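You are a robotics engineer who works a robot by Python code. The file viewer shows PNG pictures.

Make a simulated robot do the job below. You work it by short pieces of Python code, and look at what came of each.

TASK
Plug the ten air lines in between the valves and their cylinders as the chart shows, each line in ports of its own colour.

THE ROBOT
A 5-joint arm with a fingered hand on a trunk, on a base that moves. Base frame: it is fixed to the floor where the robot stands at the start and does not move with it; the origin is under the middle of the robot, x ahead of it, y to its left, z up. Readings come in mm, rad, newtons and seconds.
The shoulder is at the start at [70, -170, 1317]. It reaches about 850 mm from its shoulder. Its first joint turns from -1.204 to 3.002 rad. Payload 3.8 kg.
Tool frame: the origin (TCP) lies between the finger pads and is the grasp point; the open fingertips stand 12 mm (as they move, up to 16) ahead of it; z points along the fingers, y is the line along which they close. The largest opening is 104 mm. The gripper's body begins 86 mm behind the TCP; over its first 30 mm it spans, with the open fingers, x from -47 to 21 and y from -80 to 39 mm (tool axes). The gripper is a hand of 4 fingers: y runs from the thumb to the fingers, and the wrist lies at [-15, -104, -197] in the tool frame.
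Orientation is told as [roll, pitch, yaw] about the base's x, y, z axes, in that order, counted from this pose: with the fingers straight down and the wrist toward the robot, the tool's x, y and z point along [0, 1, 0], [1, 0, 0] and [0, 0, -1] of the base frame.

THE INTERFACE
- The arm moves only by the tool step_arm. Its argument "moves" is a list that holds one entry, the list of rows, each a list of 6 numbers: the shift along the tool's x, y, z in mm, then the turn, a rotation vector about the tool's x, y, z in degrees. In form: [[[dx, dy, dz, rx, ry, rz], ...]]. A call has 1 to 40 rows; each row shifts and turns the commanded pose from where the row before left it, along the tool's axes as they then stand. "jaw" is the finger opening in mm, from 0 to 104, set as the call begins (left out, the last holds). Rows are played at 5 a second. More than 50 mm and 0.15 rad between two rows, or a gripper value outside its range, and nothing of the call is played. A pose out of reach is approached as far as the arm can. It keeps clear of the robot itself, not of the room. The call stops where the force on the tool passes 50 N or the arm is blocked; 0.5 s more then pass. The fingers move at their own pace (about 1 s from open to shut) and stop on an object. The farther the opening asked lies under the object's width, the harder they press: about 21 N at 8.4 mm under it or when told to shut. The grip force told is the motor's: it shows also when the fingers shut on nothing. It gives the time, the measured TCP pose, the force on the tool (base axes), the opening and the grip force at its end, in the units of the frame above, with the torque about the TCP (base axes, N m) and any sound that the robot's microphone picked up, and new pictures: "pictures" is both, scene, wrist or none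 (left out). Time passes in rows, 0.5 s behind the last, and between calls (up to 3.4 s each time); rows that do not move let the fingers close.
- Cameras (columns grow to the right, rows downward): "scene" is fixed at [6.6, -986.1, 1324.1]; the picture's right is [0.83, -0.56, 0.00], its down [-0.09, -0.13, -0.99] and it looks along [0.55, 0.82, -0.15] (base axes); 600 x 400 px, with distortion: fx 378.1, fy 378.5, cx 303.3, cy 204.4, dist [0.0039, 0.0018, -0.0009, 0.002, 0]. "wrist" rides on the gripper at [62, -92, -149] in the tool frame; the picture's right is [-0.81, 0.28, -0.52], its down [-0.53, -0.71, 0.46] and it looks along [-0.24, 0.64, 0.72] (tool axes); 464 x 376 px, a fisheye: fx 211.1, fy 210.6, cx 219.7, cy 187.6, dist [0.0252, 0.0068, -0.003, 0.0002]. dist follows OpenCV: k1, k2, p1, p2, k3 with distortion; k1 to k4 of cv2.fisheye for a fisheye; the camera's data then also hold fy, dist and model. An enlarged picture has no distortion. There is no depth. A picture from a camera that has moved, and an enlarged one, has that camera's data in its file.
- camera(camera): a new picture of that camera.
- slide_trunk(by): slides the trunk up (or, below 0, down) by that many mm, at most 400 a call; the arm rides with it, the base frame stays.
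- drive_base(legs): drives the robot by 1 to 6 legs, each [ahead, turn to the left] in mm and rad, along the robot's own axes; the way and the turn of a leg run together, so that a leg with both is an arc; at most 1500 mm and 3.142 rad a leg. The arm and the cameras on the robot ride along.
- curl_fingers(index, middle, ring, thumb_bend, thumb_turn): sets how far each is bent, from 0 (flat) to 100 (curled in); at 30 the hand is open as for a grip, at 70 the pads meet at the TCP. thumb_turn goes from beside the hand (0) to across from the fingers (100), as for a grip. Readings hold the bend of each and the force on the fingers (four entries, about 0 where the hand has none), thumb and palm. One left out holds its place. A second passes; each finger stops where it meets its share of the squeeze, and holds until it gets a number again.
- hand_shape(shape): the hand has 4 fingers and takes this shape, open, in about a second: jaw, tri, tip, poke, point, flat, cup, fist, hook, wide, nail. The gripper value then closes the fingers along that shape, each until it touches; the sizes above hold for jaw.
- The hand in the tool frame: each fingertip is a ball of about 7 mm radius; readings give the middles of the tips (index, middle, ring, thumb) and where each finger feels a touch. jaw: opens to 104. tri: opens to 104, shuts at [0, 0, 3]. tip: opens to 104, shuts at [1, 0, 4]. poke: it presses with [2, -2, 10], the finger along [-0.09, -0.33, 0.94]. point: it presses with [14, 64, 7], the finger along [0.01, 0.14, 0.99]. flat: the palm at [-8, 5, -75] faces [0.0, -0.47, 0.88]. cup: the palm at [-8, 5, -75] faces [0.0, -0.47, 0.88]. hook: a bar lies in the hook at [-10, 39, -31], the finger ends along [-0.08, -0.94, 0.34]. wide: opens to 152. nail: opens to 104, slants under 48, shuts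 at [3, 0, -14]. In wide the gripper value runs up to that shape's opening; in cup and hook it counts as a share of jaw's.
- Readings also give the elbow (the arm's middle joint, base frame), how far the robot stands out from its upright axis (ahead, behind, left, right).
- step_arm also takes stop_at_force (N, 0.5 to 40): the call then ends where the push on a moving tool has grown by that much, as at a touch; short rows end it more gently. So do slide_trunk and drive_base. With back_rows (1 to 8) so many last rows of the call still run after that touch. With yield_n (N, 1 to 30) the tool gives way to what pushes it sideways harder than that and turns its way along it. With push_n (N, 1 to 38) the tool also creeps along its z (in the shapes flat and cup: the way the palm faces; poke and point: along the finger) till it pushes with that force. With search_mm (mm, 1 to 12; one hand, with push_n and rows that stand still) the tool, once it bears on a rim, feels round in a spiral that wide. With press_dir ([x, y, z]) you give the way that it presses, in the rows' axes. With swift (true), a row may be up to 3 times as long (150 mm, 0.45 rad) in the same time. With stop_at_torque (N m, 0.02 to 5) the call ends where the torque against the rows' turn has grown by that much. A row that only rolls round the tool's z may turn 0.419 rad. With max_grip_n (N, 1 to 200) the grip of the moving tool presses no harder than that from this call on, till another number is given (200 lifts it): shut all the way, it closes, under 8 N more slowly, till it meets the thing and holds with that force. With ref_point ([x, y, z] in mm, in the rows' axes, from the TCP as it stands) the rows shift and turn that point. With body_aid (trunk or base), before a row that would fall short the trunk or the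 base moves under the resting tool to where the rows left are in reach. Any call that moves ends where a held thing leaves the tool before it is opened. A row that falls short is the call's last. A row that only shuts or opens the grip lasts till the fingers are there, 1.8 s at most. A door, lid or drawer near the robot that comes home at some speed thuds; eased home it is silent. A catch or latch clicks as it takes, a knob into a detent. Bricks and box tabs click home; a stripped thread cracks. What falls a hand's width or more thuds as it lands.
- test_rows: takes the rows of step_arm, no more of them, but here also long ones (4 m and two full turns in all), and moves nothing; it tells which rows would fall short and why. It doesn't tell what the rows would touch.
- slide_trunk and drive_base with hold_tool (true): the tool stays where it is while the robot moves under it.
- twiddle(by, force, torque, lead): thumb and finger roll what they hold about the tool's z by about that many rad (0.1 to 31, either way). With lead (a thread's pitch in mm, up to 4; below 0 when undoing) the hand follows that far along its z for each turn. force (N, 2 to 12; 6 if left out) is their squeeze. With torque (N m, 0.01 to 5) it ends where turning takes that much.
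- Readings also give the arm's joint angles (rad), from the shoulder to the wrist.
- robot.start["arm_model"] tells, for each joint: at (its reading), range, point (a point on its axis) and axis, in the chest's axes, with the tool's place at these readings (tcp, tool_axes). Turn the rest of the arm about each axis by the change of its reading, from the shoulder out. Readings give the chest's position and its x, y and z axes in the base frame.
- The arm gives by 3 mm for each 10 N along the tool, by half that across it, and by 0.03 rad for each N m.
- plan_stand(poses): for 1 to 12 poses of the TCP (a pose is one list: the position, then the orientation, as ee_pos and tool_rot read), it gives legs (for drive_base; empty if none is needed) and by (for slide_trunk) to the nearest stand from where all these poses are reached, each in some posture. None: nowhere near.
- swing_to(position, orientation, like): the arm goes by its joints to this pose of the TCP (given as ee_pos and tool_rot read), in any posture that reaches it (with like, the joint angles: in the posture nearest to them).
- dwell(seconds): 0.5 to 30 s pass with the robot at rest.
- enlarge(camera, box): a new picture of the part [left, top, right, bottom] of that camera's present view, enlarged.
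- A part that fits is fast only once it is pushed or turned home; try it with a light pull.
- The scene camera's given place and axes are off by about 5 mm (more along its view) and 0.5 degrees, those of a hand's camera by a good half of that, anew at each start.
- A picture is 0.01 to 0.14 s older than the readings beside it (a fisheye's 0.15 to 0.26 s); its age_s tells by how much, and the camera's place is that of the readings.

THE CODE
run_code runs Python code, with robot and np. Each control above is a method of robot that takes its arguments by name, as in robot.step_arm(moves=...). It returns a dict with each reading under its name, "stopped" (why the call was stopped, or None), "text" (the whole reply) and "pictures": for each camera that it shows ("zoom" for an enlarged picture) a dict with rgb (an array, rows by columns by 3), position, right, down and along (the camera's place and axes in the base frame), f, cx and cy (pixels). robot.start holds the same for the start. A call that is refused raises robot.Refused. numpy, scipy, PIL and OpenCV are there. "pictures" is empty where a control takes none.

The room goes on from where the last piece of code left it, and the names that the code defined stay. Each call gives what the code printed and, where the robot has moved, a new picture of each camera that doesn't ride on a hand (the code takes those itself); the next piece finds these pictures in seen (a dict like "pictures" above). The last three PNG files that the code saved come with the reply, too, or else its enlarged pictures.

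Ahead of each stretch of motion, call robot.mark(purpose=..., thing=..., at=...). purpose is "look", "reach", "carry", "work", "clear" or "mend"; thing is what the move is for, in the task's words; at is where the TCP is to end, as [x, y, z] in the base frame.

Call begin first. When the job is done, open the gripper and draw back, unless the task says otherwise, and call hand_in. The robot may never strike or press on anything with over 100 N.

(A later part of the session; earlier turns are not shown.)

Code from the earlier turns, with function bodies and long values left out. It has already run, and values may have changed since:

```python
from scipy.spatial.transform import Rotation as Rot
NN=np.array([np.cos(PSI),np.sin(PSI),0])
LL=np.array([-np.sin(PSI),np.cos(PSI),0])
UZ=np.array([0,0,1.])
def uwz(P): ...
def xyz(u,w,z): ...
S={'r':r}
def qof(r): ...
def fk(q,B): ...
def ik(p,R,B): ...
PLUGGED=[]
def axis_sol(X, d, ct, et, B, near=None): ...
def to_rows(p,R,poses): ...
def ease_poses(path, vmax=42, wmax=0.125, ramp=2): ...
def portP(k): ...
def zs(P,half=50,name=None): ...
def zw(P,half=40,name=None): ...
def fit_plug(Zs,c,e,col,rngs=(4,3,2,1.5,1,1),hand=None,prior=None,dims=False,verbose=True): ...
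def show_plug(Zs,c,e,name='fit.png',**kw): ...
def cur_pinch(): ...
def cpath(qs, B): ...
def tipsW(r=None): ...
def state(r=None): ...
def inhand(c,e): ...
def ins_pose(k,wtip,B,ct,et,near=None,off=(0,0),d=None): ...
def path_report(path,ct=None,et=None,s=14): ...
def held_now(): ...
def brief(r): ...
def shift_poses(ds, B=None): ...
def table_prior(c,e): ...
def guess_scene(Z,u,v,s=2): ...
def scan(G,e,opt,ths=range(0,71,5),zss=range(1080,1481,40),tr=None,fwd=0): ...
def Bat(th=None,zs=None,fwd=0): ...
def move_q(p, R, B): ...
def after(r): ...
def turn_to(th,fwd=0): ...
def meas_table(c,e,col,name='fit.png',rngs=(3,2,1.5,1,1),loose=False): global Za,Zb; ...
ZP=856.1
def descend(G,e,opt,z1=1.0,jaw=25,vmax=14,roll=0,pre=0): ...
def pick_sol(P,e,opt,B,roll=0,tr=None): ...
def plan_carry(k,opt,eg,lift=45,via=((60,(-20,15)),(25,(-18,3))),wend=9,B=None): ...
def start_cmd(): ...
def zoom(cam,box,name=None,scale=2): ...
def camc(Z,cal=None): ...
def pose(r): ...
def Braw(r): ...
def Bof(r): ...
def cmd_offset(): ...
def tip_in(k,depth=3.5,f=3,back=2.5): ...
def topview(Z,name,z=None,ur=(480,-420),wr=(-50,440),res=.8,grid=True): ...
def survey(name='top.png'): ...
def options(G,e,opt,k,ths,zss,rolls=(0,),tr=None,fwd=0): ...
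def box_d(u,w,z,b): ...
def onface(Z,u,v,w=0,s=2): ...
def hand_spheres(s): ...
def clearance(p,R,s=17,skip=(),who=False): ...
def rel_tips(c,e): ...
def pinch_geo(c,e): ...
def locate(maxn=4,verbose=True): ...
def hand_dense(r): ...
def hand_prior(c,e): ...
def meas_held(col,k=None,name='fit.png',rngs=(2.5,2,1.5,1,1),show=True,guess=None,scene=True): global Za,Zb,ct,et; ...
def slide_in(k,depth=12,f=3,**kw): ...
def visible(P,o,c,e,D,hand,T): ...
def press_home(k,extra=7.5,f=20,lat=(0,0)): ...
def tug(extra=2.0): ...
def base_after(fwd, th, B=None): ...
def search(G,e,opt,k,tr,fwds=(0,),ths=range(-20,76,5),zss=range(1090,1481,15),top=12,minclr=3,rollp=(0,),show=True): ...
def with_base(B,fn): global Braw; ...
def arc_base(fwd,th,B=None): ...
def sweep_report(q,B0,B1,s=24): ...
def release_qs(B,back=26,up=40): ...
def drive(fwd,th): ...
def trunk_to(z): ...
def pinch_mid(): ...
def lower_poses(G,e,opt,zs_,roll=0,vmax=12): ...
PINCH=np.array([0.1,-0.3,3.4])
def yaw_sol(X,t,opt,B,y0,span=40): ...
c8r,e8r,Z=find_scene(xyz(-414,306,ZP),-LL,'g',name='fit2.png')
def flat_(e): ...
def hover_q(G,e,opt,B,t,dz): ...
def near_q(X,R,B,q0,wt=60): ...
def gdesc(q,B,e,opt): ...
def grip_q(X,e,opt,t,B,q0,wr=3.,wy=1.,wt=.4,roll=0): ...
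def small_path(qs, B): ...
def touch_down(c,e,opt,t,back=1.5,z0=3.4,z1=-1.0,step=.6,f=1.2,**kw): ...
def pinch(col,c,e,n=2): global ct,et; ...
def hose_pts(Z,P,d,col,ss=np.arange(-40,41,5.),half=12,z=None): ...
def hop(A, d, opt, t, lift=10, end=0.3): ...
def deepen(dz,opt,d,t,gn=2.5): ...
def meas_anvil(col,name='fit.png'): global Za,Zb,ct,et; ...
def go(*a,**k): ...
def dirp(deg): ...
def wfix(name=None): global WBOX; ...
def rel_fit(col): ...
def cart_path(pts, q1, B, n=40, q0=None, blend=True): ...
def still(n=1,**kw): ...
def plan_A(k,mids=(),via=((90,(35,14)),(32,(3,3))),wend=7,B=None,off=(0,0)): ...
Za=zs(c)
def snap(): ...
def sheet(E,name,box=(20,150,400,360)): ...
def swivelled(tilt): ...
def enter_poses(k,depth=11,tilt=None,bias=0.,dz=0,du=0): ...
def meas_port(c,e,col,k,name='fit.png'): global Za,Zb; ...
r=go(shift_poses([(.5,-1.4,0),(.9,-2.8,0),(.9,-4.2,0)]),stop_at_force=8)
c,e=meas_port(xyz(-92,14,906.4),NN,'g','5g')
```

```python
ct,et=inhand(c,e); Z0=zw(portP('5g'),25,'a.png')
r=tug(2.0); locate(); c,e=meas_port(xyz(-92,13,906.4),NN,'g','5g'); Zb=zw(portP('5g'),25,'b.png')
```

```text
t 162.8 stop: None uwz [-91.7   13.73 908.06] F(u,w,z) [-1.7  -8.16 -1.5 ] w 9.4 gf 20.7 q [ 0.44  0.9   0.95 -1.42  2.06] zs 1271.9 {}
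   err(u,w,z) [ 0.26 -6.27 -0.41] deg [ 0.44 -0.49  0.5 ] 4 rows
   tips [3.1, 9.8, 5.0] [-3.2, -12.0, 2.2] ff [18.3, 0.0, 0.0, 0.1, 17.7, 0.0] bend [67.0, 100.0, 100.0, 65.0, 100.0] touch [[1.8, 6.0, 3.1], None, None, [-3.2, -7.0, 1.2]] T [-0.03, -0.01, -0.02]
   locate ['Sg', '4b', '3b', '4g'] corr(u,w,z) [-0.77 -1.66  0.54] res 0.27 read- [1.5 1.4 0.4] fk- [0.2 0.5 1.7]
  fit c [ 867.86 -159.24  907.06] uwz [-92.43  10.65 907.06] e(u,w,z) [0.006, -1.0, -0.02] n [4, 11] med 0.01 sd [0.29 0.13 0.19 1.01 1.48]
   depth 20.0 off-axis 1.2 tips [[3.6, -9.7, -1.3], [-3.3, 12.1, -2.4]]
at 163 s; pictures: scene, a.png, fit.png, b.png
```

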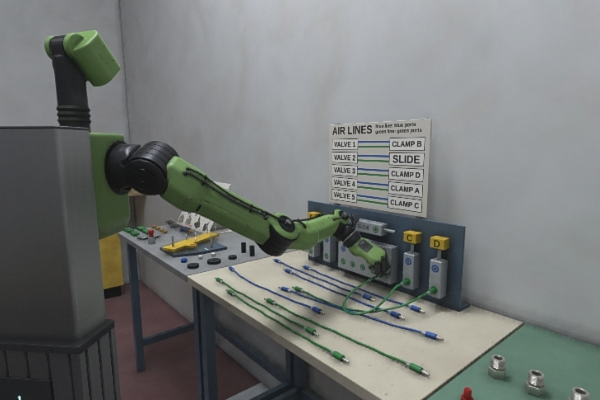

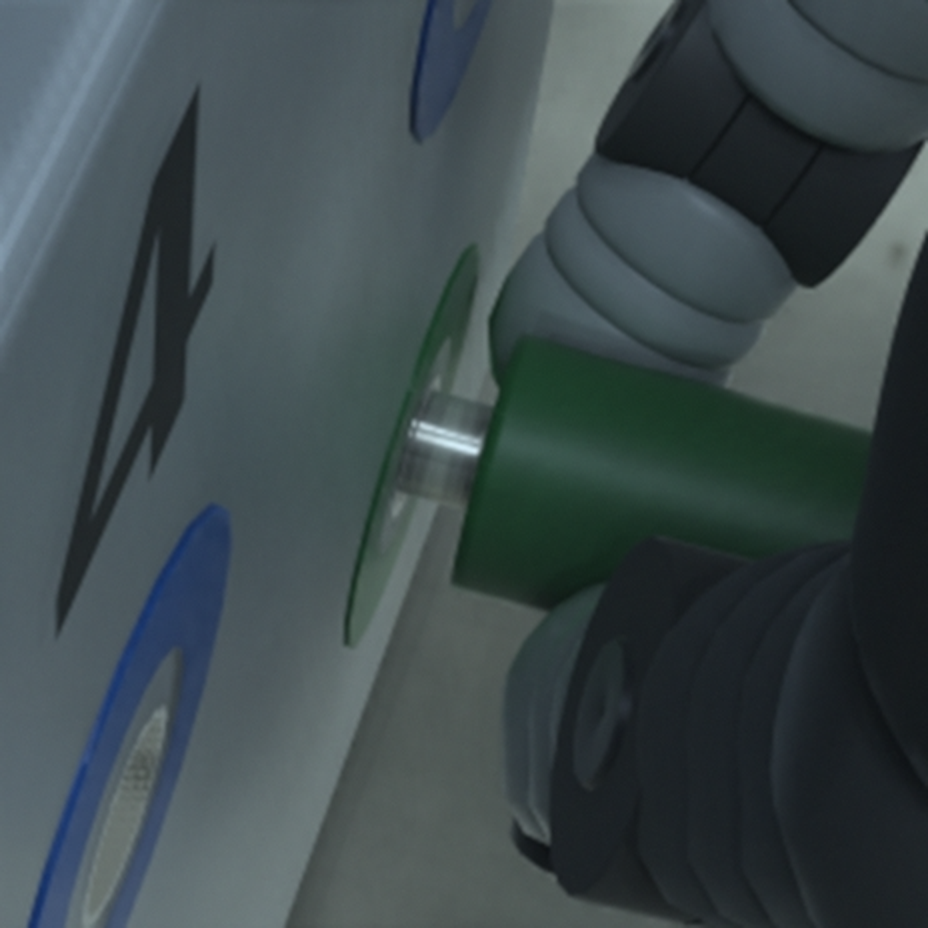

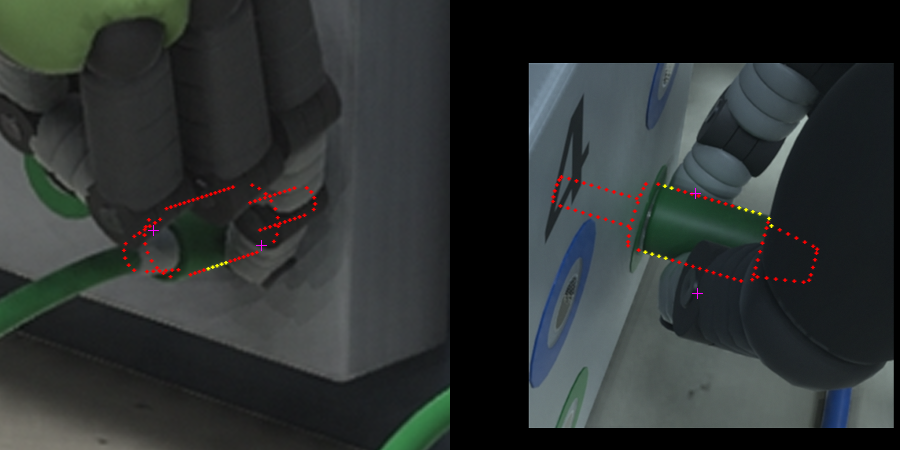

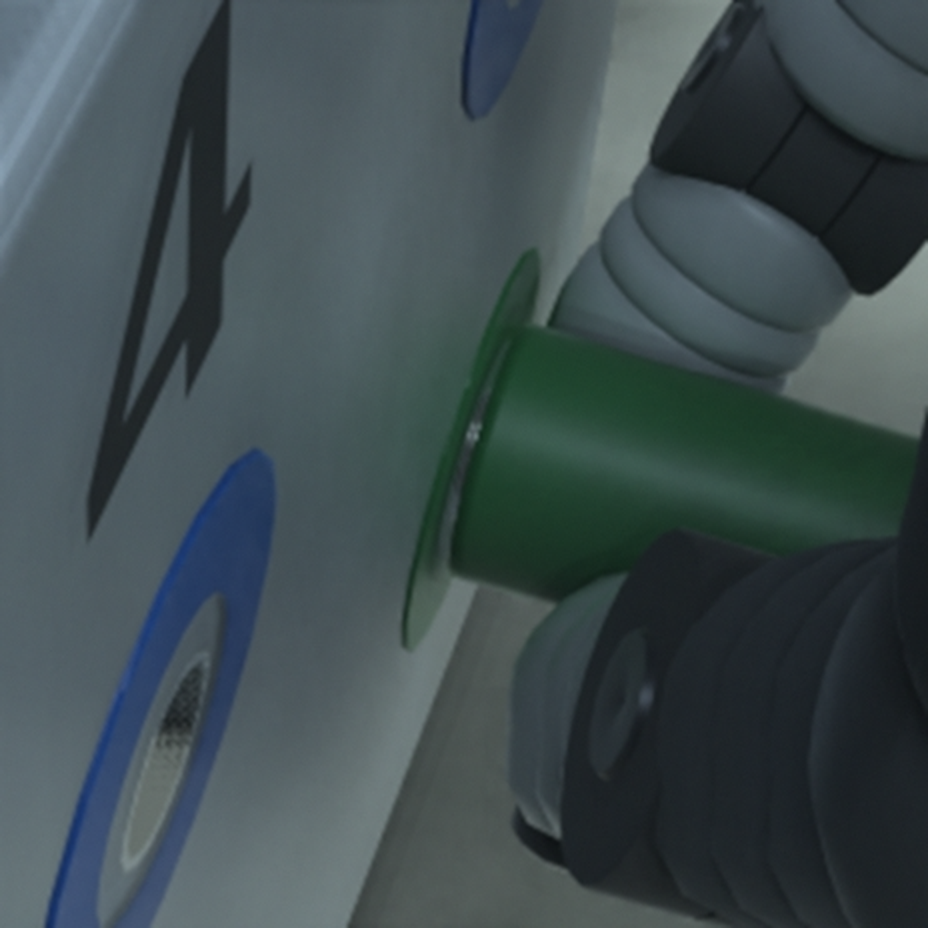

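```python
PLUGGED.append('5g'); e=flat_(e8r); G=c8r-6*e
res=search(G+2*UZ,e,-1,'4g',(40,56),top=14)
```

```text
cost 2.4 fwd 0 th 25 zs 1272 t 49 r 0 q [-0.55  1.22  1.56 -0.95  0.79] clr [266.  10.  99.] | ins roll -57 q [ 0.77  0.31  0.92 -1.09 -2.05] clr [ 7. 35. 26.]
cost 2.5 fwd 0 th 20 zs 1272 t 47 r 0 q [-0.3   1.07  1.55 -0.95  0.5 ] clr [266.  11.  99.] | ins roll -53 q [ 0.88  0.22  0.78 -1.05 -2.05] clr [ 7. 39. 25.]
cost 2.7 fwd 0 th 15 zs 1272 t 46 r 0 q [-0.1   0.91  1.53 -0.96  0.23] clr [266.  11.  99.] | ins roll -49 q [ 0.98  0.13  0.6  -0.97 -2.07] clr [ 7. 40. 25.]
cost 3.4 fwd 0 th 25 zs 1270 t 49 r 0 q [-0.56  1.23  1.56 -0.96  0.81] clr [266.  10.  99.] | ins roll -57 q [ 0.77  0.31  0.92 -1.09 -2.05] clr [ 7. 35. 26.]
cost 3.5 fwd 0 th 25 zs 1285 t 47 r 0 q [-0.52  1.18  1.52 -0.91  0.77] clr [266.  11.  99.] | ins roll -56 q [ 0.8   0.31  0.84 -1.06 -2.02] clr [ 7. 37. 26.]
cost 3.5 fwd 0 th 25 zs 1255 t 51 r 0 q [-0.6   1.29  1.61 -1.    0.86] clr [265.  10.  99.] | ins roll -59 q [ 0.75  0.32  0.99 -1.12 -2.08] clr [ 7. 34. 27.]
cost 3.6 fwd 0 th 20 zs 1270 t 47 r 0 q [-0.31  1.08  1.55 -0.95  0.5 ] clr [266.  11.  99.] | ins roll -53 q [ 0.88  0.22  0.78 -1.05 -2.06] clr [ 7. 39. 25.]
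cost 3.6 fwd 0 th 30 zs 1315 t 42 r 0 q [-0.71  1.25  1.43 -0.76  1.06] clr [267.  12.  99.] | ins roll -56 q [ 0.79  0.38  0.73 -1.02 -1.91] clr [ 8. 38. 26.]
cost 3.7 fwd 0 th 25 zs 1300 t 45 r 0 q [-0.48  1.14  1.48 -0.85  0.74] clr [266.  11.  99.] | ins roll -54 q [ 0.83  0.3   0.75 -1.01 -1.99] clr [ 8. 38. 26.]
cost 3.7 fwd 0 th 20 zs 1285 t 46 r 0 q [-0.28  1.03  1.51 -0.91  0.47] clr [266.  11.  99.] | ins roll -52 q [ 0.89  0.21  0.7  -1.   -2.04] clr [ 7. 40. 25.]
cost 3.7 fwd 0 th 20 zs 1255 t 49 r 0 q [-0.32  1.11  1.59 -1.    0.51] clr [266.  10.  99.] | ins roll -54 q [ 0.85  0.22  0.87 -1.09 -2.09] clr [ 7. 37. 26.]
cost 3.7 fwd 0 th 15 zs 1270 t 46 r 0 q [-0.1   0.92  1.53 -0.96  0.24] clr [266.  11.  99.] | ins roll -49 q [ 0.98  0.13  0.61 -0.98 -2.07] clr [ 7. 40. 25.]
cost 3.8 fwd 0 th 30 zs 1330 t 41 r 0 q [-0.64  1.18  1.38 -0.72  0.97] clr [267.  12.  99.] | ins roll -55 q [ 0.82  0.38  0.63 -0.96 -1.9 ] clr [ 8. 39. 26.]
cost 3.8 fwd 0 th 25 zs 1315 t 43 r 0 q [-0.45  1.1   1.43 -0.8   0.71] clr [267.  12.  99.] | ins roll -53 q [ 0.87  0.29  0.63 -0.96 -1.96] clr [ 8. 40. 25.]
at 163 s; pictures: none, as the robot has not moved
```

```python
B0=Bof(S['r']); B1=Bat(26)
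qp=grip_q(G+2*UZ,e,-1,49,B1,np.array([-0.55,1.22,1.56,-0.95,0.79])); print(qp,gdesc(qp,B1,e,-1))
qh=near_q(G+105*UZ,fk(qp,B1)[1],B1,qp); print(qh,gdesc(qh,B1,e,-1))
qs=release_qs(B0)+[qh]; path=cpath(qs,B0); print([np.round(uwz(p+R@PINCH)).tolist() for p,R in path[::10]]); path_report(path[12:],s=23); sweep_report(qh,B0,B1)
print([np.round(clearance(p,R,23,skip=('5g',))).tolist() for p,R in path[::10]])
```

```text
[-0.62  1.28  1.57 -0.95  0.9 ] {'yaw': -0.0, 'roll': -0.0, 't': 48.7}
[-0.58  1.4   1.74 -1.44  0.86] {'yaw': -9.3, 'roll': 3.9, 't': 64.9}
[[-92.0, 10.0, 905.0], [-91.0, 19.0, 924.0], [-91.0, 31.0, 943.0], [-91.0, 44.0, 963.0], [-90.0, 49.0, 983.0], [-90.0, 47.0, 1000.0], [-95.0, 52.0, 1009.0], [-103.0, 61.0, 1011.0], [-113.0, 72.0, 1009.0], [-125.0, 86.0, 1002.0], [-136.0, 100.0, 992.0], [-144.0, 113.0, 979.0]]
min clr wall 14 table 86 plugs 13
sweep clr [93. 95. 85.] from [-144.  126.  962.] to [-405.  303.  962.]
[[3.0, 63.0, 47.0], [12.0, 82.0, 58.0], [23.0, 101.0, 66.0], [36.0, 119.0, 79.0], [40.0, 139.0, 94.0], [40.0, 154.0, 99.0], [44.0, 161.0, 99.0], [51.0, 161.0, 99.0], [60.0, 155.0, 99.0], [70.0, 146.0, 99.0], [74.0, 136.0, 99.0], [79.0, 123.0, 94.0]]
at 163 s; pictures: none, as the robot has not moved
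```

```python
B1=Bat(22)
qp=grip_q(G+2*UZ,e,-1,48,B1,np.array([-0.4,1.13,1.56,-0.95,0.6])); print(qp,gdesc(qp,B1,e,-1))
qh=near_q(G+100*UZ,fk(qp,B1)[1],B1,qp); print(qh,gdesc(qh,B1,e,-1))
qs=release_qs(B0,up=25)+[qh]; path=cpath(qs,B0); print([np.round(uwz(p+R@PINCH)).tolist() for p,R in path[::10]]); path_report(path[12:],s=23); sweep_report(qh,B0,B1)
robot.mark(purpose='clear',thing='green plug in valve 5',at=[float(x) for x in fk(qh,B0)[0]])
p,R=pose(S['r']); r=go([(p,R)]+ease_poses(path),jaw=22)
robot.mark(purpose='reach',thing='green air line for valve 4',at=[float(x) for x in G])
r=turn_to(22); locate()
```

```text
[-0.4   1.14  1.56 -0.95  0.62] {'yaw': -0.0, 'roll': -0.0, 't': 47.5}
[-0.54  1.4   1.77 -1.29  0.84] {'yaw': -4.5, 'roll': 4.3, 't': 58.8}
[[-92.0, 10.0, 905.0], [-91.0, 18.0, 921.0], [-91.0, 29.0, 937.0], [-91.0, 43.0, 952.0], [-90.0, 49.0, 968.0], [-89.0, 48.0, 982.0], [-92.0, 52.0, 990.0], [-97.0, 58.0, 995.0], [-103.0, 67.0, 995.0], [-108.0, 76.0, 993.0], [-110.0, 86.0, 986.0], [-107.0, 96.0, 974.0]]
min clr wall 12 table 83 plugs 10
sweep clr [ 79. 106.  65.] from [-95. 108. 958.] to [-405.  304.  958.]
t 169.1 stop: None uwz [-94.32 111.24 958.68] F(u,w,z) [ 0.55 -0.46 -0.1 ] w 23.4 gf 0.0 q [-0.52  1.39  1.78 -1.3   0.81] zs 1273.5 {}
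   err(u,w,z) [0.32 3.09 0.84] deg [-0.27  0.24 -0.33] 23 rows
t 171.2 stop: None uwz [-397.2   302.47  960.46] F(u,w,z) [ 0.49 -0.15 -0.5 ] w 23.4 gf 0.0 q [-0.52  1.39  1.78 -1.3   0.82] zs 1273.5 {}
   B [28.474, -15.263, 0.394, 1272.627]
   locate ['Db'] corr(u,w,z) [-1.52 -1.12 -0.46] res 0.02 read- [ 1.2  2.  -0.7] fk- [0.6 1.8 1.4]
at 171 s; pictures: scene, 632_zoom.png
```

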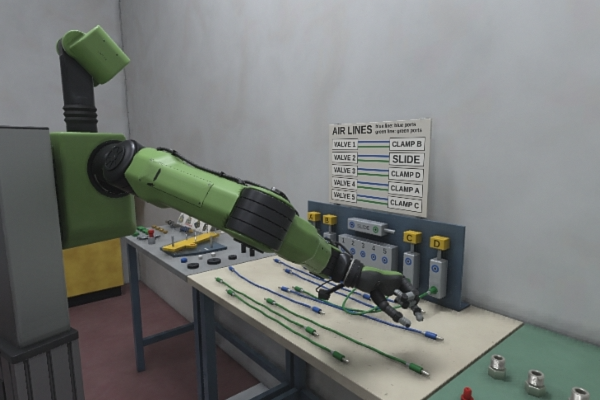

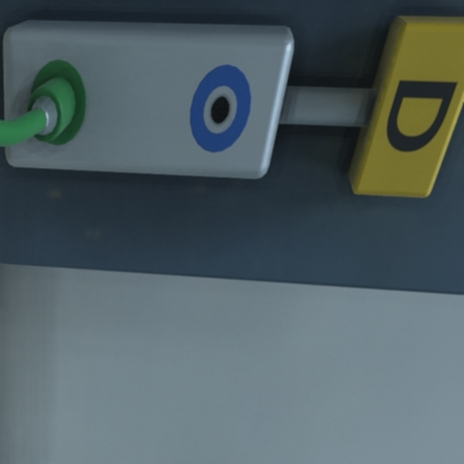

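```python
def approach(c,e,col,opt,t,back=6,z=10,pts=(),jaw=22,vmax=40,loose=False,q0=None,**kw):
    B=Bof(S['r']); ef=flat_(e); G=c-back*e; q1=grip_q(G+z*UZ,ef,opt,t,B,qof(S['r']) if q0 is None else q0,**kw); print('  ',q1,gdesc(q1,B,ef,opt))
    path=cart_path(list(pts),q1,B); path_report(path,s=jaw)
    r=go(ease_poses(path,vmax=vmax),jaw=jaw); locate(); c,e=meas_table(c,e,col,loose=loose,rngs=(5,4,3,2,1.5,1,1)); print('   tips',rel_tips(c,e).round(1).tolist()); return c,e
c,e=approach(c8r,flat_(e8r),'g',-1,48,pts=[G+35*UZ])
```

```text
[-0.43  1.17  1.57 -0.97  0.66] {'yaw': 0.0, 'roll': 0.0, 't': 48.4}
min clr wall 258 table 19 plugs 99
t 172.6 stop: None uwz [-404.39  303.67  869.26] F(u,w,z) [-0.27  0.33  0.2 ] w 23.4 gf 0.1 q [-0.43  1.17  1.58 -0.97  0.65] zs 1273.6 {}
   err(u,w,z) [ 1.14 -0.32  0.86] deg [-0.26  0.15  0.14] 5 rows
   locate ['Db'] corr(u,w,z) [-1.36 -0.45  1.4 ] res 0.02 read- [ 0.7  1.1 -1.3] fk- [ 0.3  2.3 -0.3]
  fit c [ 610.75 -511.48  856.18] uwz [-414.49  304.68  856.18] e(u,w,z) [-0.986, 0.131, 0.108] n [57, 11] med 0.08 sd [0.29 0.37 0.24 0.97 0.7 ]
   tips [[-6.8, 18.1, 12.6], [-2.4, -18.6, 12.8]]
at 173 s; pictures: scene, fit.png
```

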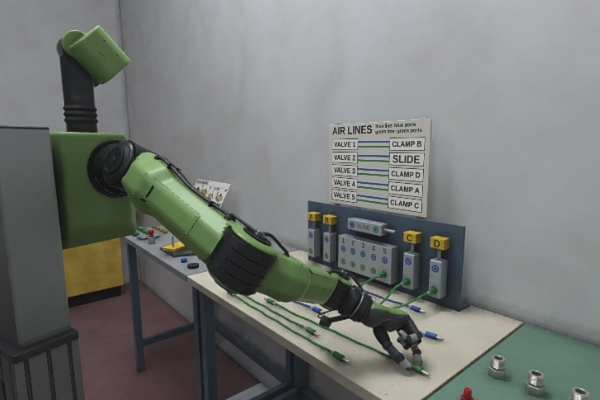

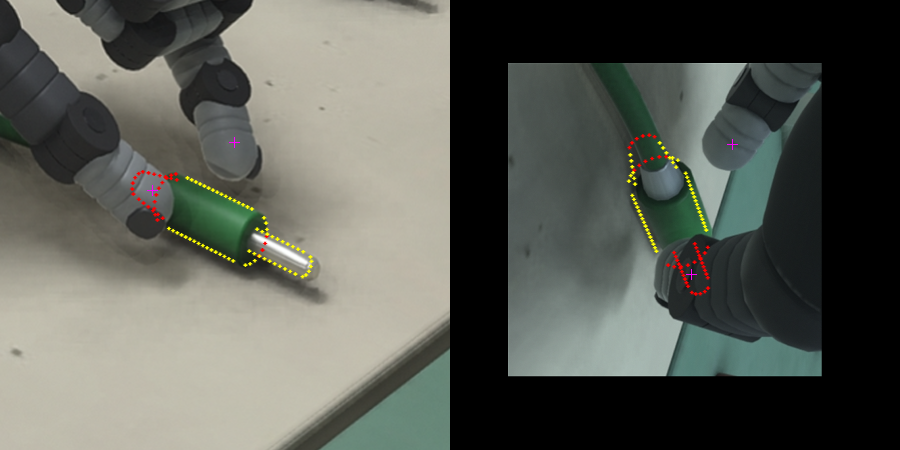

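```python
c,e=fit_plug([Za],c8r+1.5*e8r,flat_(e8r),'g',hand=hand_dense(S['r']),rngs=(4,3,2,1.5,1,1),prior=lambda c,e: np.array([(c[2]-ZP)/.3,e[2]/.005])); show_plug([Za,Zb],c,e,name='fit0.png',size=450,hand=hand_dense(S['r']),half_mm=55,extra=tipsW())
def touch(c,e,opt,t,back=6,z0=4.2,z1=-1.5,f=1.8,**kw):
    B=Bof(S['r']); G=c-back*e; ef=flat_(e); q=qof(S['r']); qs=[]; h=(cur_pinch()-G)[2]
    for z in ([(h+z0)/2] if h-z0>4 else [])+list(np.arange(z0,z1-.01,-.7)): q=grip_q(G+z*UZ,ef,opt,t,B,q,**kw); qs.append(q)
    print('  ',gdesc(qs[-1],B,ef,opt))
    r=go(small_path(qs,B),stop_at_force=f); state(); locate(); print('   tips',rel_tips(c,e).round(1).tolist()); return r
r=touch(c,e,-1,48,z0=6)
Za=zs(c); Zb=zw(c,39); show_plug([Za,Zb],c,e,name='fit.png',size=450,hand=hand_dense(S['r']),half_mm=55,extra=tipsW())
```

```text
fit c [ 610.76 -510.85  856.09] uwz [-413.86  304.61  856.09] e(u,w,z) [-0.999, -0.037, 0.0] n [55] med 0.07 sd [0.4  0.32 0.3  0.34 0.15]
   {'yaw': -0.1, 'roll': -0.0, 't': 46.2}
t 174.4 stop: stopped in row 6: the force on the tool changed by as much as was asked; the commanded pose now lies on the row's line, as far along as the tool got uwz [-402.83  304.01  860.75] F(u,w,z) [ 0.39 -1.05 -0.1 ] w 23.4 gf 0.1 q [-0.5   1.21  1.57 -0.86  0.71] zs 1273.5 {}
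   err(u,w,z) [ 2.64 -0.6   3.24] deg [-0.33 -0.21  0.04] 12 rows
   tips [0.5, 17.8, 3.6] [-0.5, -19.1, 3.8] ff [0.0, 0.0, 0.0, 0.0, 0.3, 0.1] bend [61.0, 93.0, 95.0, 61.0, 100.0] touch [None, None, None, [3.5, -22.6, 11.9]] T [0.0, -0.03, -0.04]
   locate ['Db'] corr(u,w,z) [-1.25 -1.31 -0.22] res 0.02 read- [ 0.5  1.3 -0.1] fk- [0.8 2.4 2.4]
   tips [[-7.3, 19.8, 1.5], [-6.5, -17.1, 2.1]]
at 174 s; pictures: scene, fit0.png, fit.png
```

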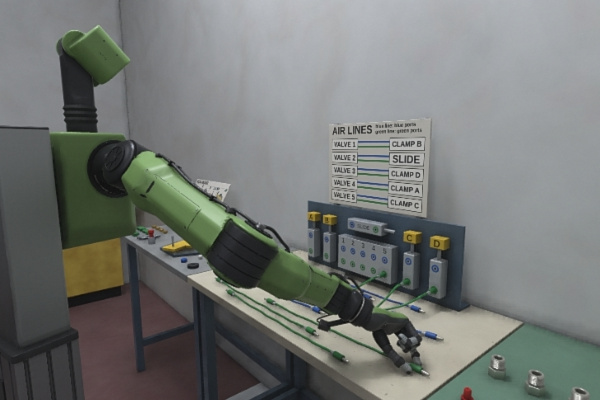

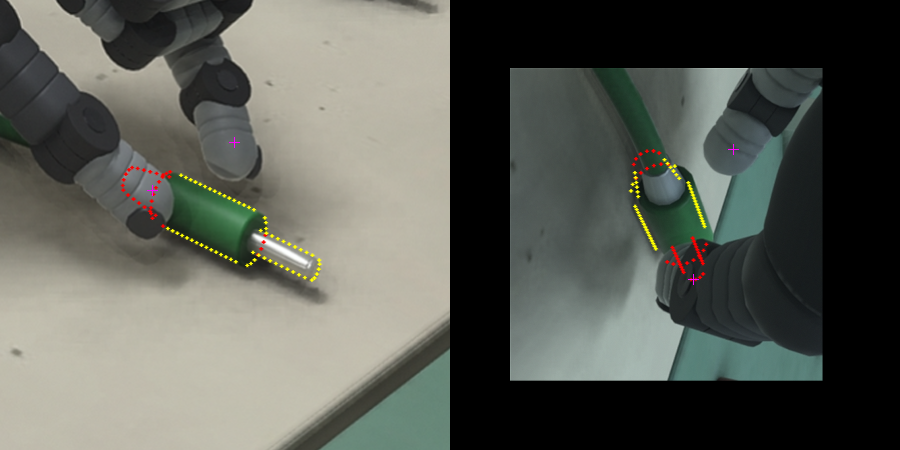

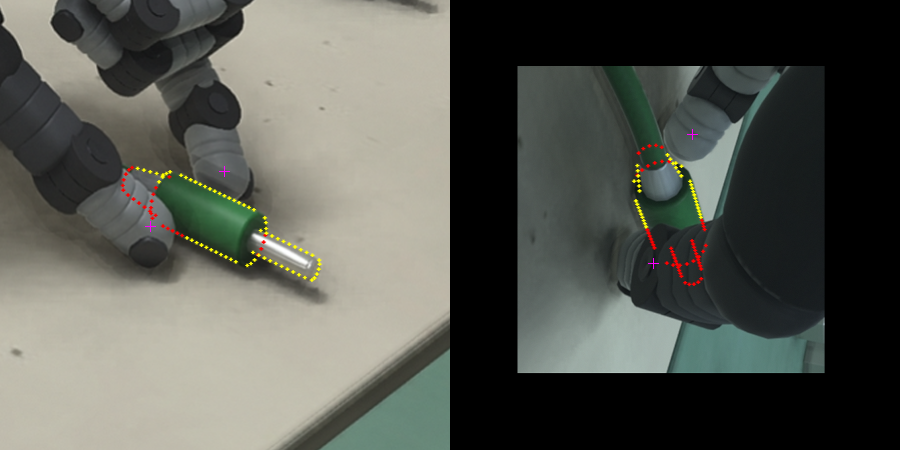

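```python
def grip(c,e,col,N=8,n=3):
    global ct,et
    ct,et=inhand(c,e); r=still(n,jaw=0,max_grip_n=N); locate()
    if r['grasp_force']<N*.6: print('   GRIP NOT YET BUILT')
    return meas_anvil(col)
def pitched(deg,yaw=0): return (NN*np.cos(np.radians(yaw))+LL*np.sin(np.radians(yaw)))*np.cos(np.radians(deg))+UZ*np.sin(np.radians(deg))
def plan_to(k,pts,pitch=8,wend=7,B=None,via=((30,(0,2)),),q0=None,show=True):
    # pts: way points of the pinch (u,w,z); then onto the port's axis
    B=B or Bof(S['r']); d=pitched(pitch); q1=ins_pose(k,wend,B,ct,et,d=d); qv=[ins_pose(k,w,B,ct,et,off=o,d=d) for w,o in via]
    path=cart_path([xyz(*x) for x in pts]+[x[2]+x[3]@PINCH for x in qv],q1[1],B,n=60)
    if show: print('   roll',round(np.degrees(q1[0])),q1[1]); path_report(path,ct,et)
    return path
c,e=grip(c,e,'g')
path=plan_to('4g',[(-400,300,885),(-300,270,925),(-110,190,930)],pitch=5)
B=Bof(S['r'])
for p,R in path[::6]: print(np.round(uwz(p+R@PINCH)),np.round([(R@et)@LL,-(R@et)@NN,(R@et)[2]],2),ik(p,R,B)[0],np.round(clearance(p,R,10)))
```

```text
t 175.7 stop: None uwz [-403.07  304.4   861.23] F(u,w,z) [-0.4   0.04  2.  ] w 11.5 gf 3.9 q [-0.5   1.21  1.57 -0.86  0.72] zs 1273.6 {}
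   tips [0.2, 11.5, 4.3] [0.3, -13.9, 2.9] ff [4.6, 0.1, 0.0, 0.0, 3.2, 0.0] bend [66.0, 96.0, 98.0, 65.0, 100.0] touch [[2.3, 8.1, 6.2], None, None, [1.1, -8.0, 3.8]] T [-0.02, -0.02, 0.01]
   locate ['Db'] corr(u,w,z) [-1.17 -1.14 -0.54] res 0.02 read- [0.8 1.3 0.1] fk- [0.3 2.3 2.1]
   GRIP NOT YET BUILT
  fit c [ 610.46 -511.53  856.79] uwz [-414.51  304.98  856.79] e(u,w,z) [-0.992, 0.099, 0.081] n [61, 20] med 0.11 sd [0.35 0.39 0.28 0.76 0.52]
   s,y,d [-7.56  0.36  1.76] tilt 41.4
   roll -55 [ 0.76  0.26  0.99 -1.24 -2.04]
[[-445, 308, 859], [-418, 297, 906], [-356, 278, 930], [-298, 253, 934], [-235, 222, 935], [-173, 187, 935], [-119, 148, 933], [-73, 93, 921], [-47, 33, 909]]
min clr wall 37 table 11 plugs 30 tip w min 7 z min 859
[-407.  304.  858.] [-0.99  0.1   0.08] [-0.5   1.21  1.57 -0.86  0.72] [270.  11.  99.]
[-387.  295.  898.] [-0.99  0.08  0.14] [-0.57  1.34  1.7  -0.99  0.81] [261.  50.  99.]
[-337.  281.  919.] [-0.97  0.07  0.22] [-0.27  1.1   1.8  -1.25  0.34] [238.  69.  99.]
[-285.  265.  926.] [-0.97 -0.04  0.25] [-0.03  0.9   1.82 -1.42 -0.07] [215.  72.  99.]
[-234.  248.  928.] [-0.95 -0.22  0.23] [ 0.13  0.73  1.81 -1.54 -0.44] [194.  71.  99.]
[-182.  229.  929.] [-0.87 -0.45  0.19] [ 0.26  0.58  1.78 -1.62 -0.78] [179.  70.  99.]
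[-136.  207.  930.] [-0.71 -0.69  0.15] [ 0.35  0.47  1.74 -1.65 -1.12] [165.  69.  99.]
[-99. 180. 929.] [-0.48 -0.87  0.12] [ 0.42  0.38  1.67 -1.64 -1.45] [151.  66.  99.]
[-67. 138. 920.] [-0.24 -0.97  0.1 ] [ 0.5   0.31  1.52 -1.54 -1.74] [123.  56.  97.]
[-47.  88. 909.] [-0.06 -0.99  0.09] [ 0.62  0.27  1.27 -1.39 -1.95] [80. 43. 56.]
at 176 s; pictures: scene, fit.png
```

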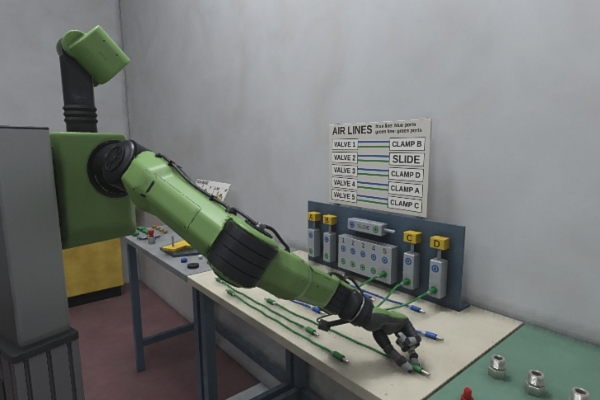

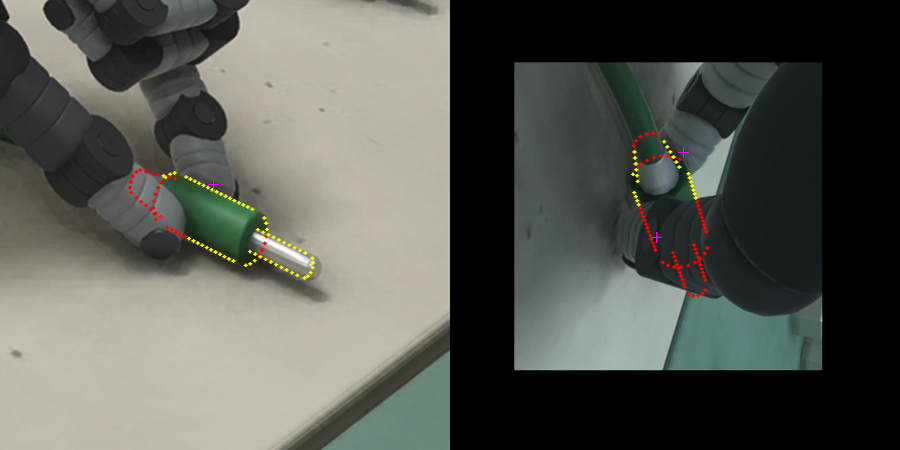

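```python
c,e=xyz(-414,304.6,856.2),flat_(-LL+.02*NN); ct,et=inhand(c,e); ct[1]=-1.0; et[1]=0; et/=np.linalg.norm(et); print(ct,et)
path=plan_to('4g',[(-400,302,876),(-300,280,894),(-130,235,898),(-56,160,902)],pitch=5)
B=Bof(S['r'])
for p,R in path[::8]: print(np.round(uwz(p+R@PINCH)),np.round([(R@et)@LL,-(R@et)@NN,(R@et)[2]],2),ik(p,R,B)[0],np.round(clearance(p,R,10)))
ps=[pose(S['r'])]*2+ease_poses(path,vmax=47,wmax=.14); print(len(ps))
robot.mark(purpose='carry',thing='green air line to valve 4',at=[float(x) for x in xyz(-46,20,906.4)])
r=go(ps,max_grip_n=9); state(); Zh=wfix(); Zh2=zs(portP('4g')-30*NN); locate(); c,e=meas_held('g','4g',rngs=(5,4,3,2,1.5,1,1))
```

```text
[-3.42 -1.    9.99] [-0.69  0.    0.73]
   roll -54 [ 0.65  0.27  1.12 -1.11 -1.97]
[[-445, 303, 856], [-404, 293, 887], [-337, 276, 895], [-275, 257, 897], [-210, 233, 898], [-149, 204, 898], [-89, 154, 901], [-58, 98, 905], [-47, 33, 908]]
min clr wall 36 table 11 plugs 30 tip w min 7 z min 856
[-407.  304.  858.] [-1.   -0.03  0.  ] [-0.5   1.21  1.57 -0.86  0.72] [270.  11.  99.]
[-357.  293.  889.] [-1.   -0.06  0.06] [-0.41  1.17  1.74 -1.08  0.56] [254.  40.  99.]
[-282.  276.  895.] [-0.98 -0.16  0.08] [-0.13  0.9   1.82 -1.31  0.05] [230.  43.  99.]
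[-211.  260.  896.] [-0.93 -0.37  0.07] [ 0.05  0.7   1.85 -1.45 -0.4 ] [211.  41.  99.]
[-144.  241.  898.] [-0.77 -0.64  0.04] [ 0.16  0.52  1.85 -1.52 -0.85] [198.  39.  99.]
[-85. 203. 900.] [-0.48 -0.87  0.04] [ 0.26  0.37  1.78 -1.49 -1.3 ] [174.  39.  99.]
[-52. 143. 903.] [-0.19 -0.98  0.07] [ 0.39  0.3   1.6  -1.37 -1.68] [132.  37.  99.]
[-44.  71. 906.] [-0.02 -1.    0.09] [ 0.57  0.27  1.29 -1.19 -1.93] [63. 36. 46.]
20
t 180.2 stop: None uwz [-40.17  47.72 904.63] F(u,w,z) [-0.39  0.14  0.4 ] w 11.4 gf 4.2 q [ 0.65  0.27  1.13 -1.11 -1.97] zs 1273.5 {}
   err(u,w,z) [ 1.78  0.37 -0.13] deg [ 0.01 -0.17 -0.09] 20 rows
   tips [0.8, 11.1, 4.4] [1.1, -13.0, 2.6] ff [4.8, 0.0, 0.0, 0.0, 4.6, 0.0] bend [66.0, 100.0, 100.0, 65.0, 100.0] touch [[0.9, 5.9, 4.0], None, None, [1.0, -8.0, 3.8]] T [0.0, 0.0, 0.0]
   locate ['4b', '5b', 'Cb', 'Db'] corr(u,w,z) [-2.88  0.32 -0.13] res 0.07 read- [0.7 1.  1.6] fk- [1.  1.8 2.7]
  fit c [ 835.16 -118.3   903.79] uwz [-48.17  38.68 903.79] e(u,w,z) [-0.033, -0.991, 0.133] n [53, 24] med 0.06 sd [0.31 0.19 0.12 0.38 0.28]
   tilt 46.4 off-axis deg 7.9 pinch s,y,d [-7.49 -0.36  1.65] TIP both [-3.21  8.27  1.44] wrist only [-2.85  8.64  1.17]
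at 180 s; pictures: scene, fit.png
```

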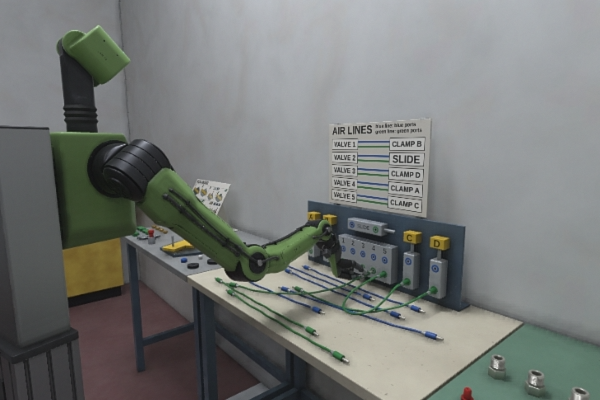

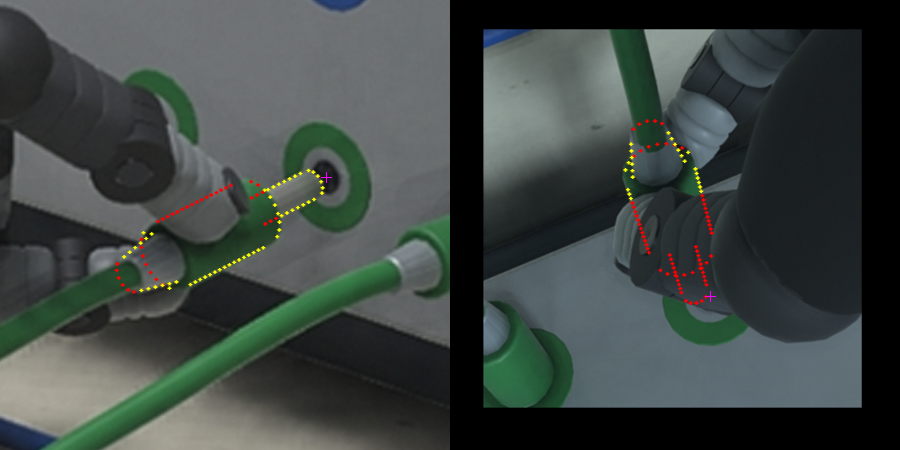

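```python
ps=enter_poses('4g',depth=10,bias=.5); print(np.round(to_rows(*pose(S['r']),ps),1)); print(clearance(*ps[-1],10))
robot.mark(purpose='work',thing='green air line into valve 4',at=[float(x) for x in xyz(-46,20,906.4)])
r=go(ps,stop_at_force=4); state(); locate(); c,e=meas_port(*held_now(),'g','4g'); ct,et=inhand(c,e); print(np.round(pinch_geo(c,e),1))
```

```text
[[-2.5  1.7  1.5 -0.2 -0.   0.2]
 [-2.5  1.7  1.5 -0.1 -0.   0.2]
 [-2.  -0.   2.2 -0.2  0.2 -0.3]
 [-2.6 -2.   1.6 -1.6  1.4 -3.1]
 [-2.7 -2.4  1.5 -2.   1.5 -3.3]
 [-1.  -0.1  1.4 -0.  -0.   0. ]
 [-1.  -0.1  1.4 -0.  -0.   0. ]]
(19.859777412384442, 39.446553325497234, 28.816170293436173)
t 182.5 stop: stopped in row 7: the force on the tool changed by as much as was asked; the commanded pose now lies on the row's line, as far along as the tool got uwz [-38.22  34.06 908.89] F(u,w,z) [0.82 1.02 0.8 ] w 10.6 gf 8.6 q [ 0.81  0.26  0.91 -1.18 -2.06] zs 1273.3 {}
   err(u,w,z) [3.53 3.93 1.07] deg [ 0.1   0.24 -0.09] 7 rows
   tips [0.8, 11.1, 4.4] [0.7, -12.0, 1.4] ff [7.8, 0.1, 0.1, 0.0, 7.4, 0.1] bend [66.0, 100.0, 100.0, 65.0, 100.0] touch [[0.5, 7.0, 3.9], None, None, [0.8, -7.3, 3.8]] T [0.01, -0.02, 0.0]
   locate ['4b', '5b', 'Cb'] corr(u,w,z) [-1.4  -1.02 -0.16] res 0.05 read- [1.1 0.9 1.2] fk- [-0.8  0.7  2.8]
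  fit c [ 848.68 -113.66  906.39] uwz [-45.03  24.74 906.39] e(u,w,z) [-0.031, -0.999, 0.011] n [40, 25] med 0.07 sd [0.23 0.14 0.1  0.35 0.25]
   depth 5.9 off-axis 1.9 tips [[-6.7, 8.5, -9.0], [-7.0, -2.9, 11.4]]
[-6.8 -0.6  3. ]
at 182 s; pictures: scene, fit.png
```

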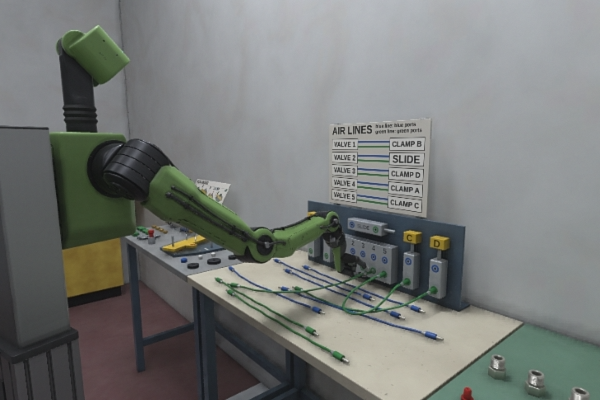

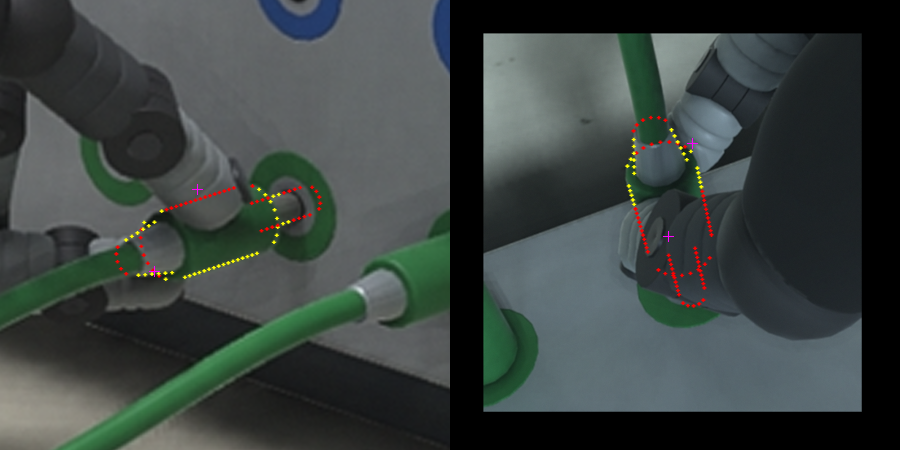

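```python
def out_dir():
    R=pose(S['r'])[1]; return R@np.array([-et[2]*np.sign(et[0]),0,abs(et[0])])
def recentre(k,col,s=-7,extra=.3,sag=1.0,jaw=17):
    global ct,et
    c,e=held_now(); s0,y0,d0=pinch_geo(c,e); B=Bof(S['r']); R=pose(S['r'])[1]
    X=cur_pinch()+out_dir()*(d0+extra)+e*(s-s0)-sag*UZ; q=near_q(X,R,B,qof(S['r']))
    r=go([pose(S['r'])]+small_path([q],B),jaw=jaw,max_grip_n=200); locate(); c,e=meas_port(c-sag*UZ,e,col,k); ct,et=inhand(c,e); print('   s,y,d',np.round(pinch_geo(c,e),1)); return c,e
c,e=recentre('4g','g')
```

```text
t 183.8 stop: None uwz [-39.33  32.22 906.53] F(u,w,z) [ 0.43 -0.65 -0.6 ] w 16.2 gf 0.1 q [ 0.81  0.26  0.9  -1.17 -2.06] zs 1273.3 {}
   err(u,w,z) [ 3.07 -1.1   0.73] deg [ 0.17 -0.13  0.03] 2 rows
   locate ['4b', '5b', 'Cb'] corr(u,w,z) [-2.02 -0.11  1.16] res 0.06 read- [ 0.7 -0.2  1.2] fk- [-0.5  0.4  2.1]
  fit c [ 849.16 -113.31  905.3 ] uwz [-44.74  24.23 905.3 ] e(u,w,z) [-0.024, -0.999, 0.037] n [42, 33] med 0.09 sd [0.22 0.11 0.09 0.36 0.29]
   depth 6.4 off-axis 2.5 tips [[-6.8, 9.7, -11.7], [-4.8, -7.3, 13.3]]
   s,y,d [-5.8 -0.   1.4]
at 184 s; pictures: scene, fit.png
```

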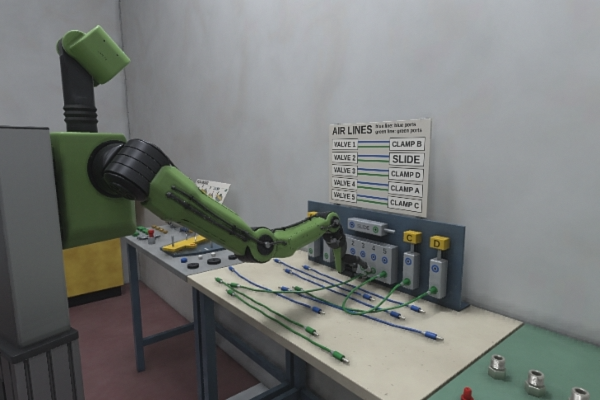

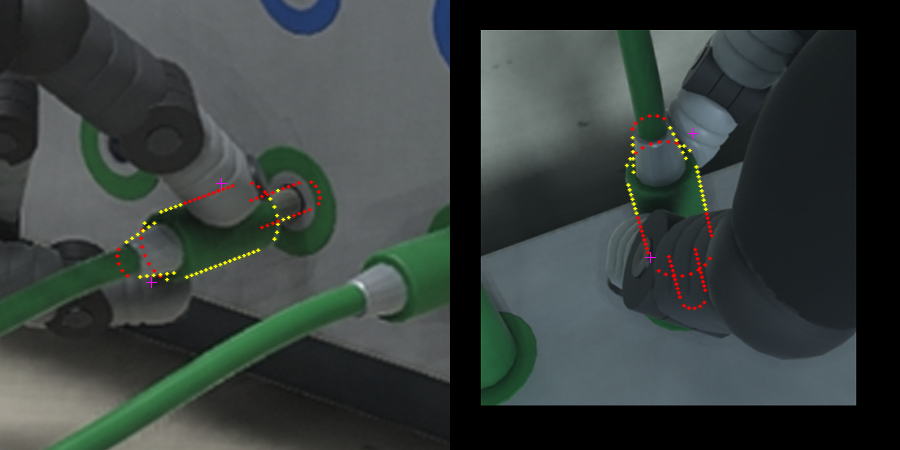

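```python
def press(k,extra=10.,f=23,dd=-.4):
    c,e=held_now(); s0,y0,d0=pinch_geo(c,e); B=Bof(S['r']); R=pose(S['r'])[1]; Pa=cur_pinch(); q=qof(S['r'])
    X=Pa+out_dir()*(d0-dd); q=near_q(X,R,B,q); qs=[q]*4
    lat=portP(k)-(c+e*s0); lat-=NN*(lat@NN); dist=uwz(c)[1]-12.3+extra; n=int(np.ceil(dist/3.6)); ee=R.T@NN
    for i in range(n):
        Xi=X+NN*dist*(i+1)/n+lat*min(1,2*(i+1)/n); s=axis_sol(Xi,NN,PINCH,ee,B); s.sort(key=lambda x:Rot.from_matrix(x[3]@R.T).magnitude()); qs.append(s[0][1])
    ps=small_path(qs,B); print('   end clr',np.round(clearance(*ps[-4],10)),clearance(*ps[-4],10,who=True))
    r=go(ps,jaw=0,max_grip_n=200,stop_at_force=f); state(); return r
r=press('4g')
```

```text
end clr [ 9. 40. 26.] (6, 3, 6)
t 186.4 stop: None uwz [-41.1   18.17 905.39] F(u,w,z) [ 2.52 15.62  0.6 ] w 8.0 gf 21.1 q [ 0.9   0.26  0.72 -1.08 -2.09] zs 1273.0 {'heard': 'snap'}
   err(u,w,z) [ 3.36  7.89 -2.65] deg [-0.1   0.22 -0.12] 11 rows
   tips [1.5, 10.1, 3.6] [0.8, -11.8, 2.2] ff [23.3, 0.0, 0.1, 0.0, 23.2, 0.0] bend [67.0, 100.0, 100.0, 66.0, 100.0] touch [[1.5, 7.1, 2.9], None, None, [1.7, -6.9, 2.2]] T [-0.03, -0.01, -0.01]
at 186 s; pictures: scene
```

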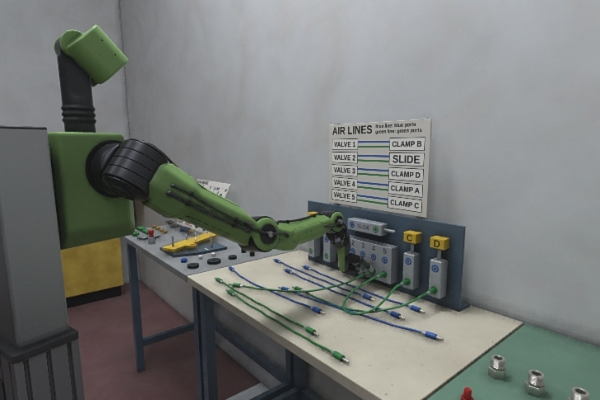

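```python
def check(k,col):
    global ct,et
    F=-np.array(S['r']['contact_force'])@NN; d=max(F,0)*.45+2.5; B=Bof(S['r']); R=pose(S['r'])[1]; Pa=cur_pinch(); ee=R.T@NN; qs=[]
    for f in (.45,.85,1):
        s=axis_sol(Pa-NN*d*f,NN,PINCH,ee,B); s.sort(key=lambda x:Rot.from_matrix(x[3]@R.T).magnitude()); qs.append(s[0][1])
    r=go(small_path(qs,B)); state(); locate(); c,e=meas_port(portP(k)-12.5*NN,NN,col,k); return r
r=check('4g','g'); Zs=survey()
```

```text
t 187.2 stop: None uwz [-41.79  19.79 907.75] F(u,w,z) [ 0.43  2.07 -2.  ] w 7.2 gf 20.7 q [ 0.87  0.26  0.79 -1.11 -2.08] zs 1272.7 {}
   err(u,w,z) [-0.57 -7.98  2.32] deg [ 0.18 -0.34  0.12] 3 rows
   tips [1.5, 10.1, 3.6] [-0.3, -12.3, 1.2] ff [22.2, 0.0, 0.0, 0.1, 21.2, 0.0] bend [67.0, 100.0, 100.0, 66.0, 100.0] touch [[0.1, 6.7, 3.1], None, None, [-0.1, -8.2, 2.7]] T [0.02, 0.07, 0.01]
   locate ['4b', '5b', 'Cb'] corr(u,w,z) [-2.28 -0.27 -1.08] res 0.09 read- [ 0.9 -0.3  0.9] fk- [0.5 0.5 0.9]
  fit c [ 860.78 -113.29  905.96] uwz [-45.99  12.67 905.96] e(u,w,z) [0.016, -1.0, 0.027] n [27, 25] med 0.08 sd [0.32 0.16 0.15 0.48 0.48]
   depth 18.0 off-axis 1.8 tips [[-6.1, 4.7, -9.6], [-5.0, -5.5, 10.5]]
at 187 s; pictures: scene, fit.png, top.png
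```

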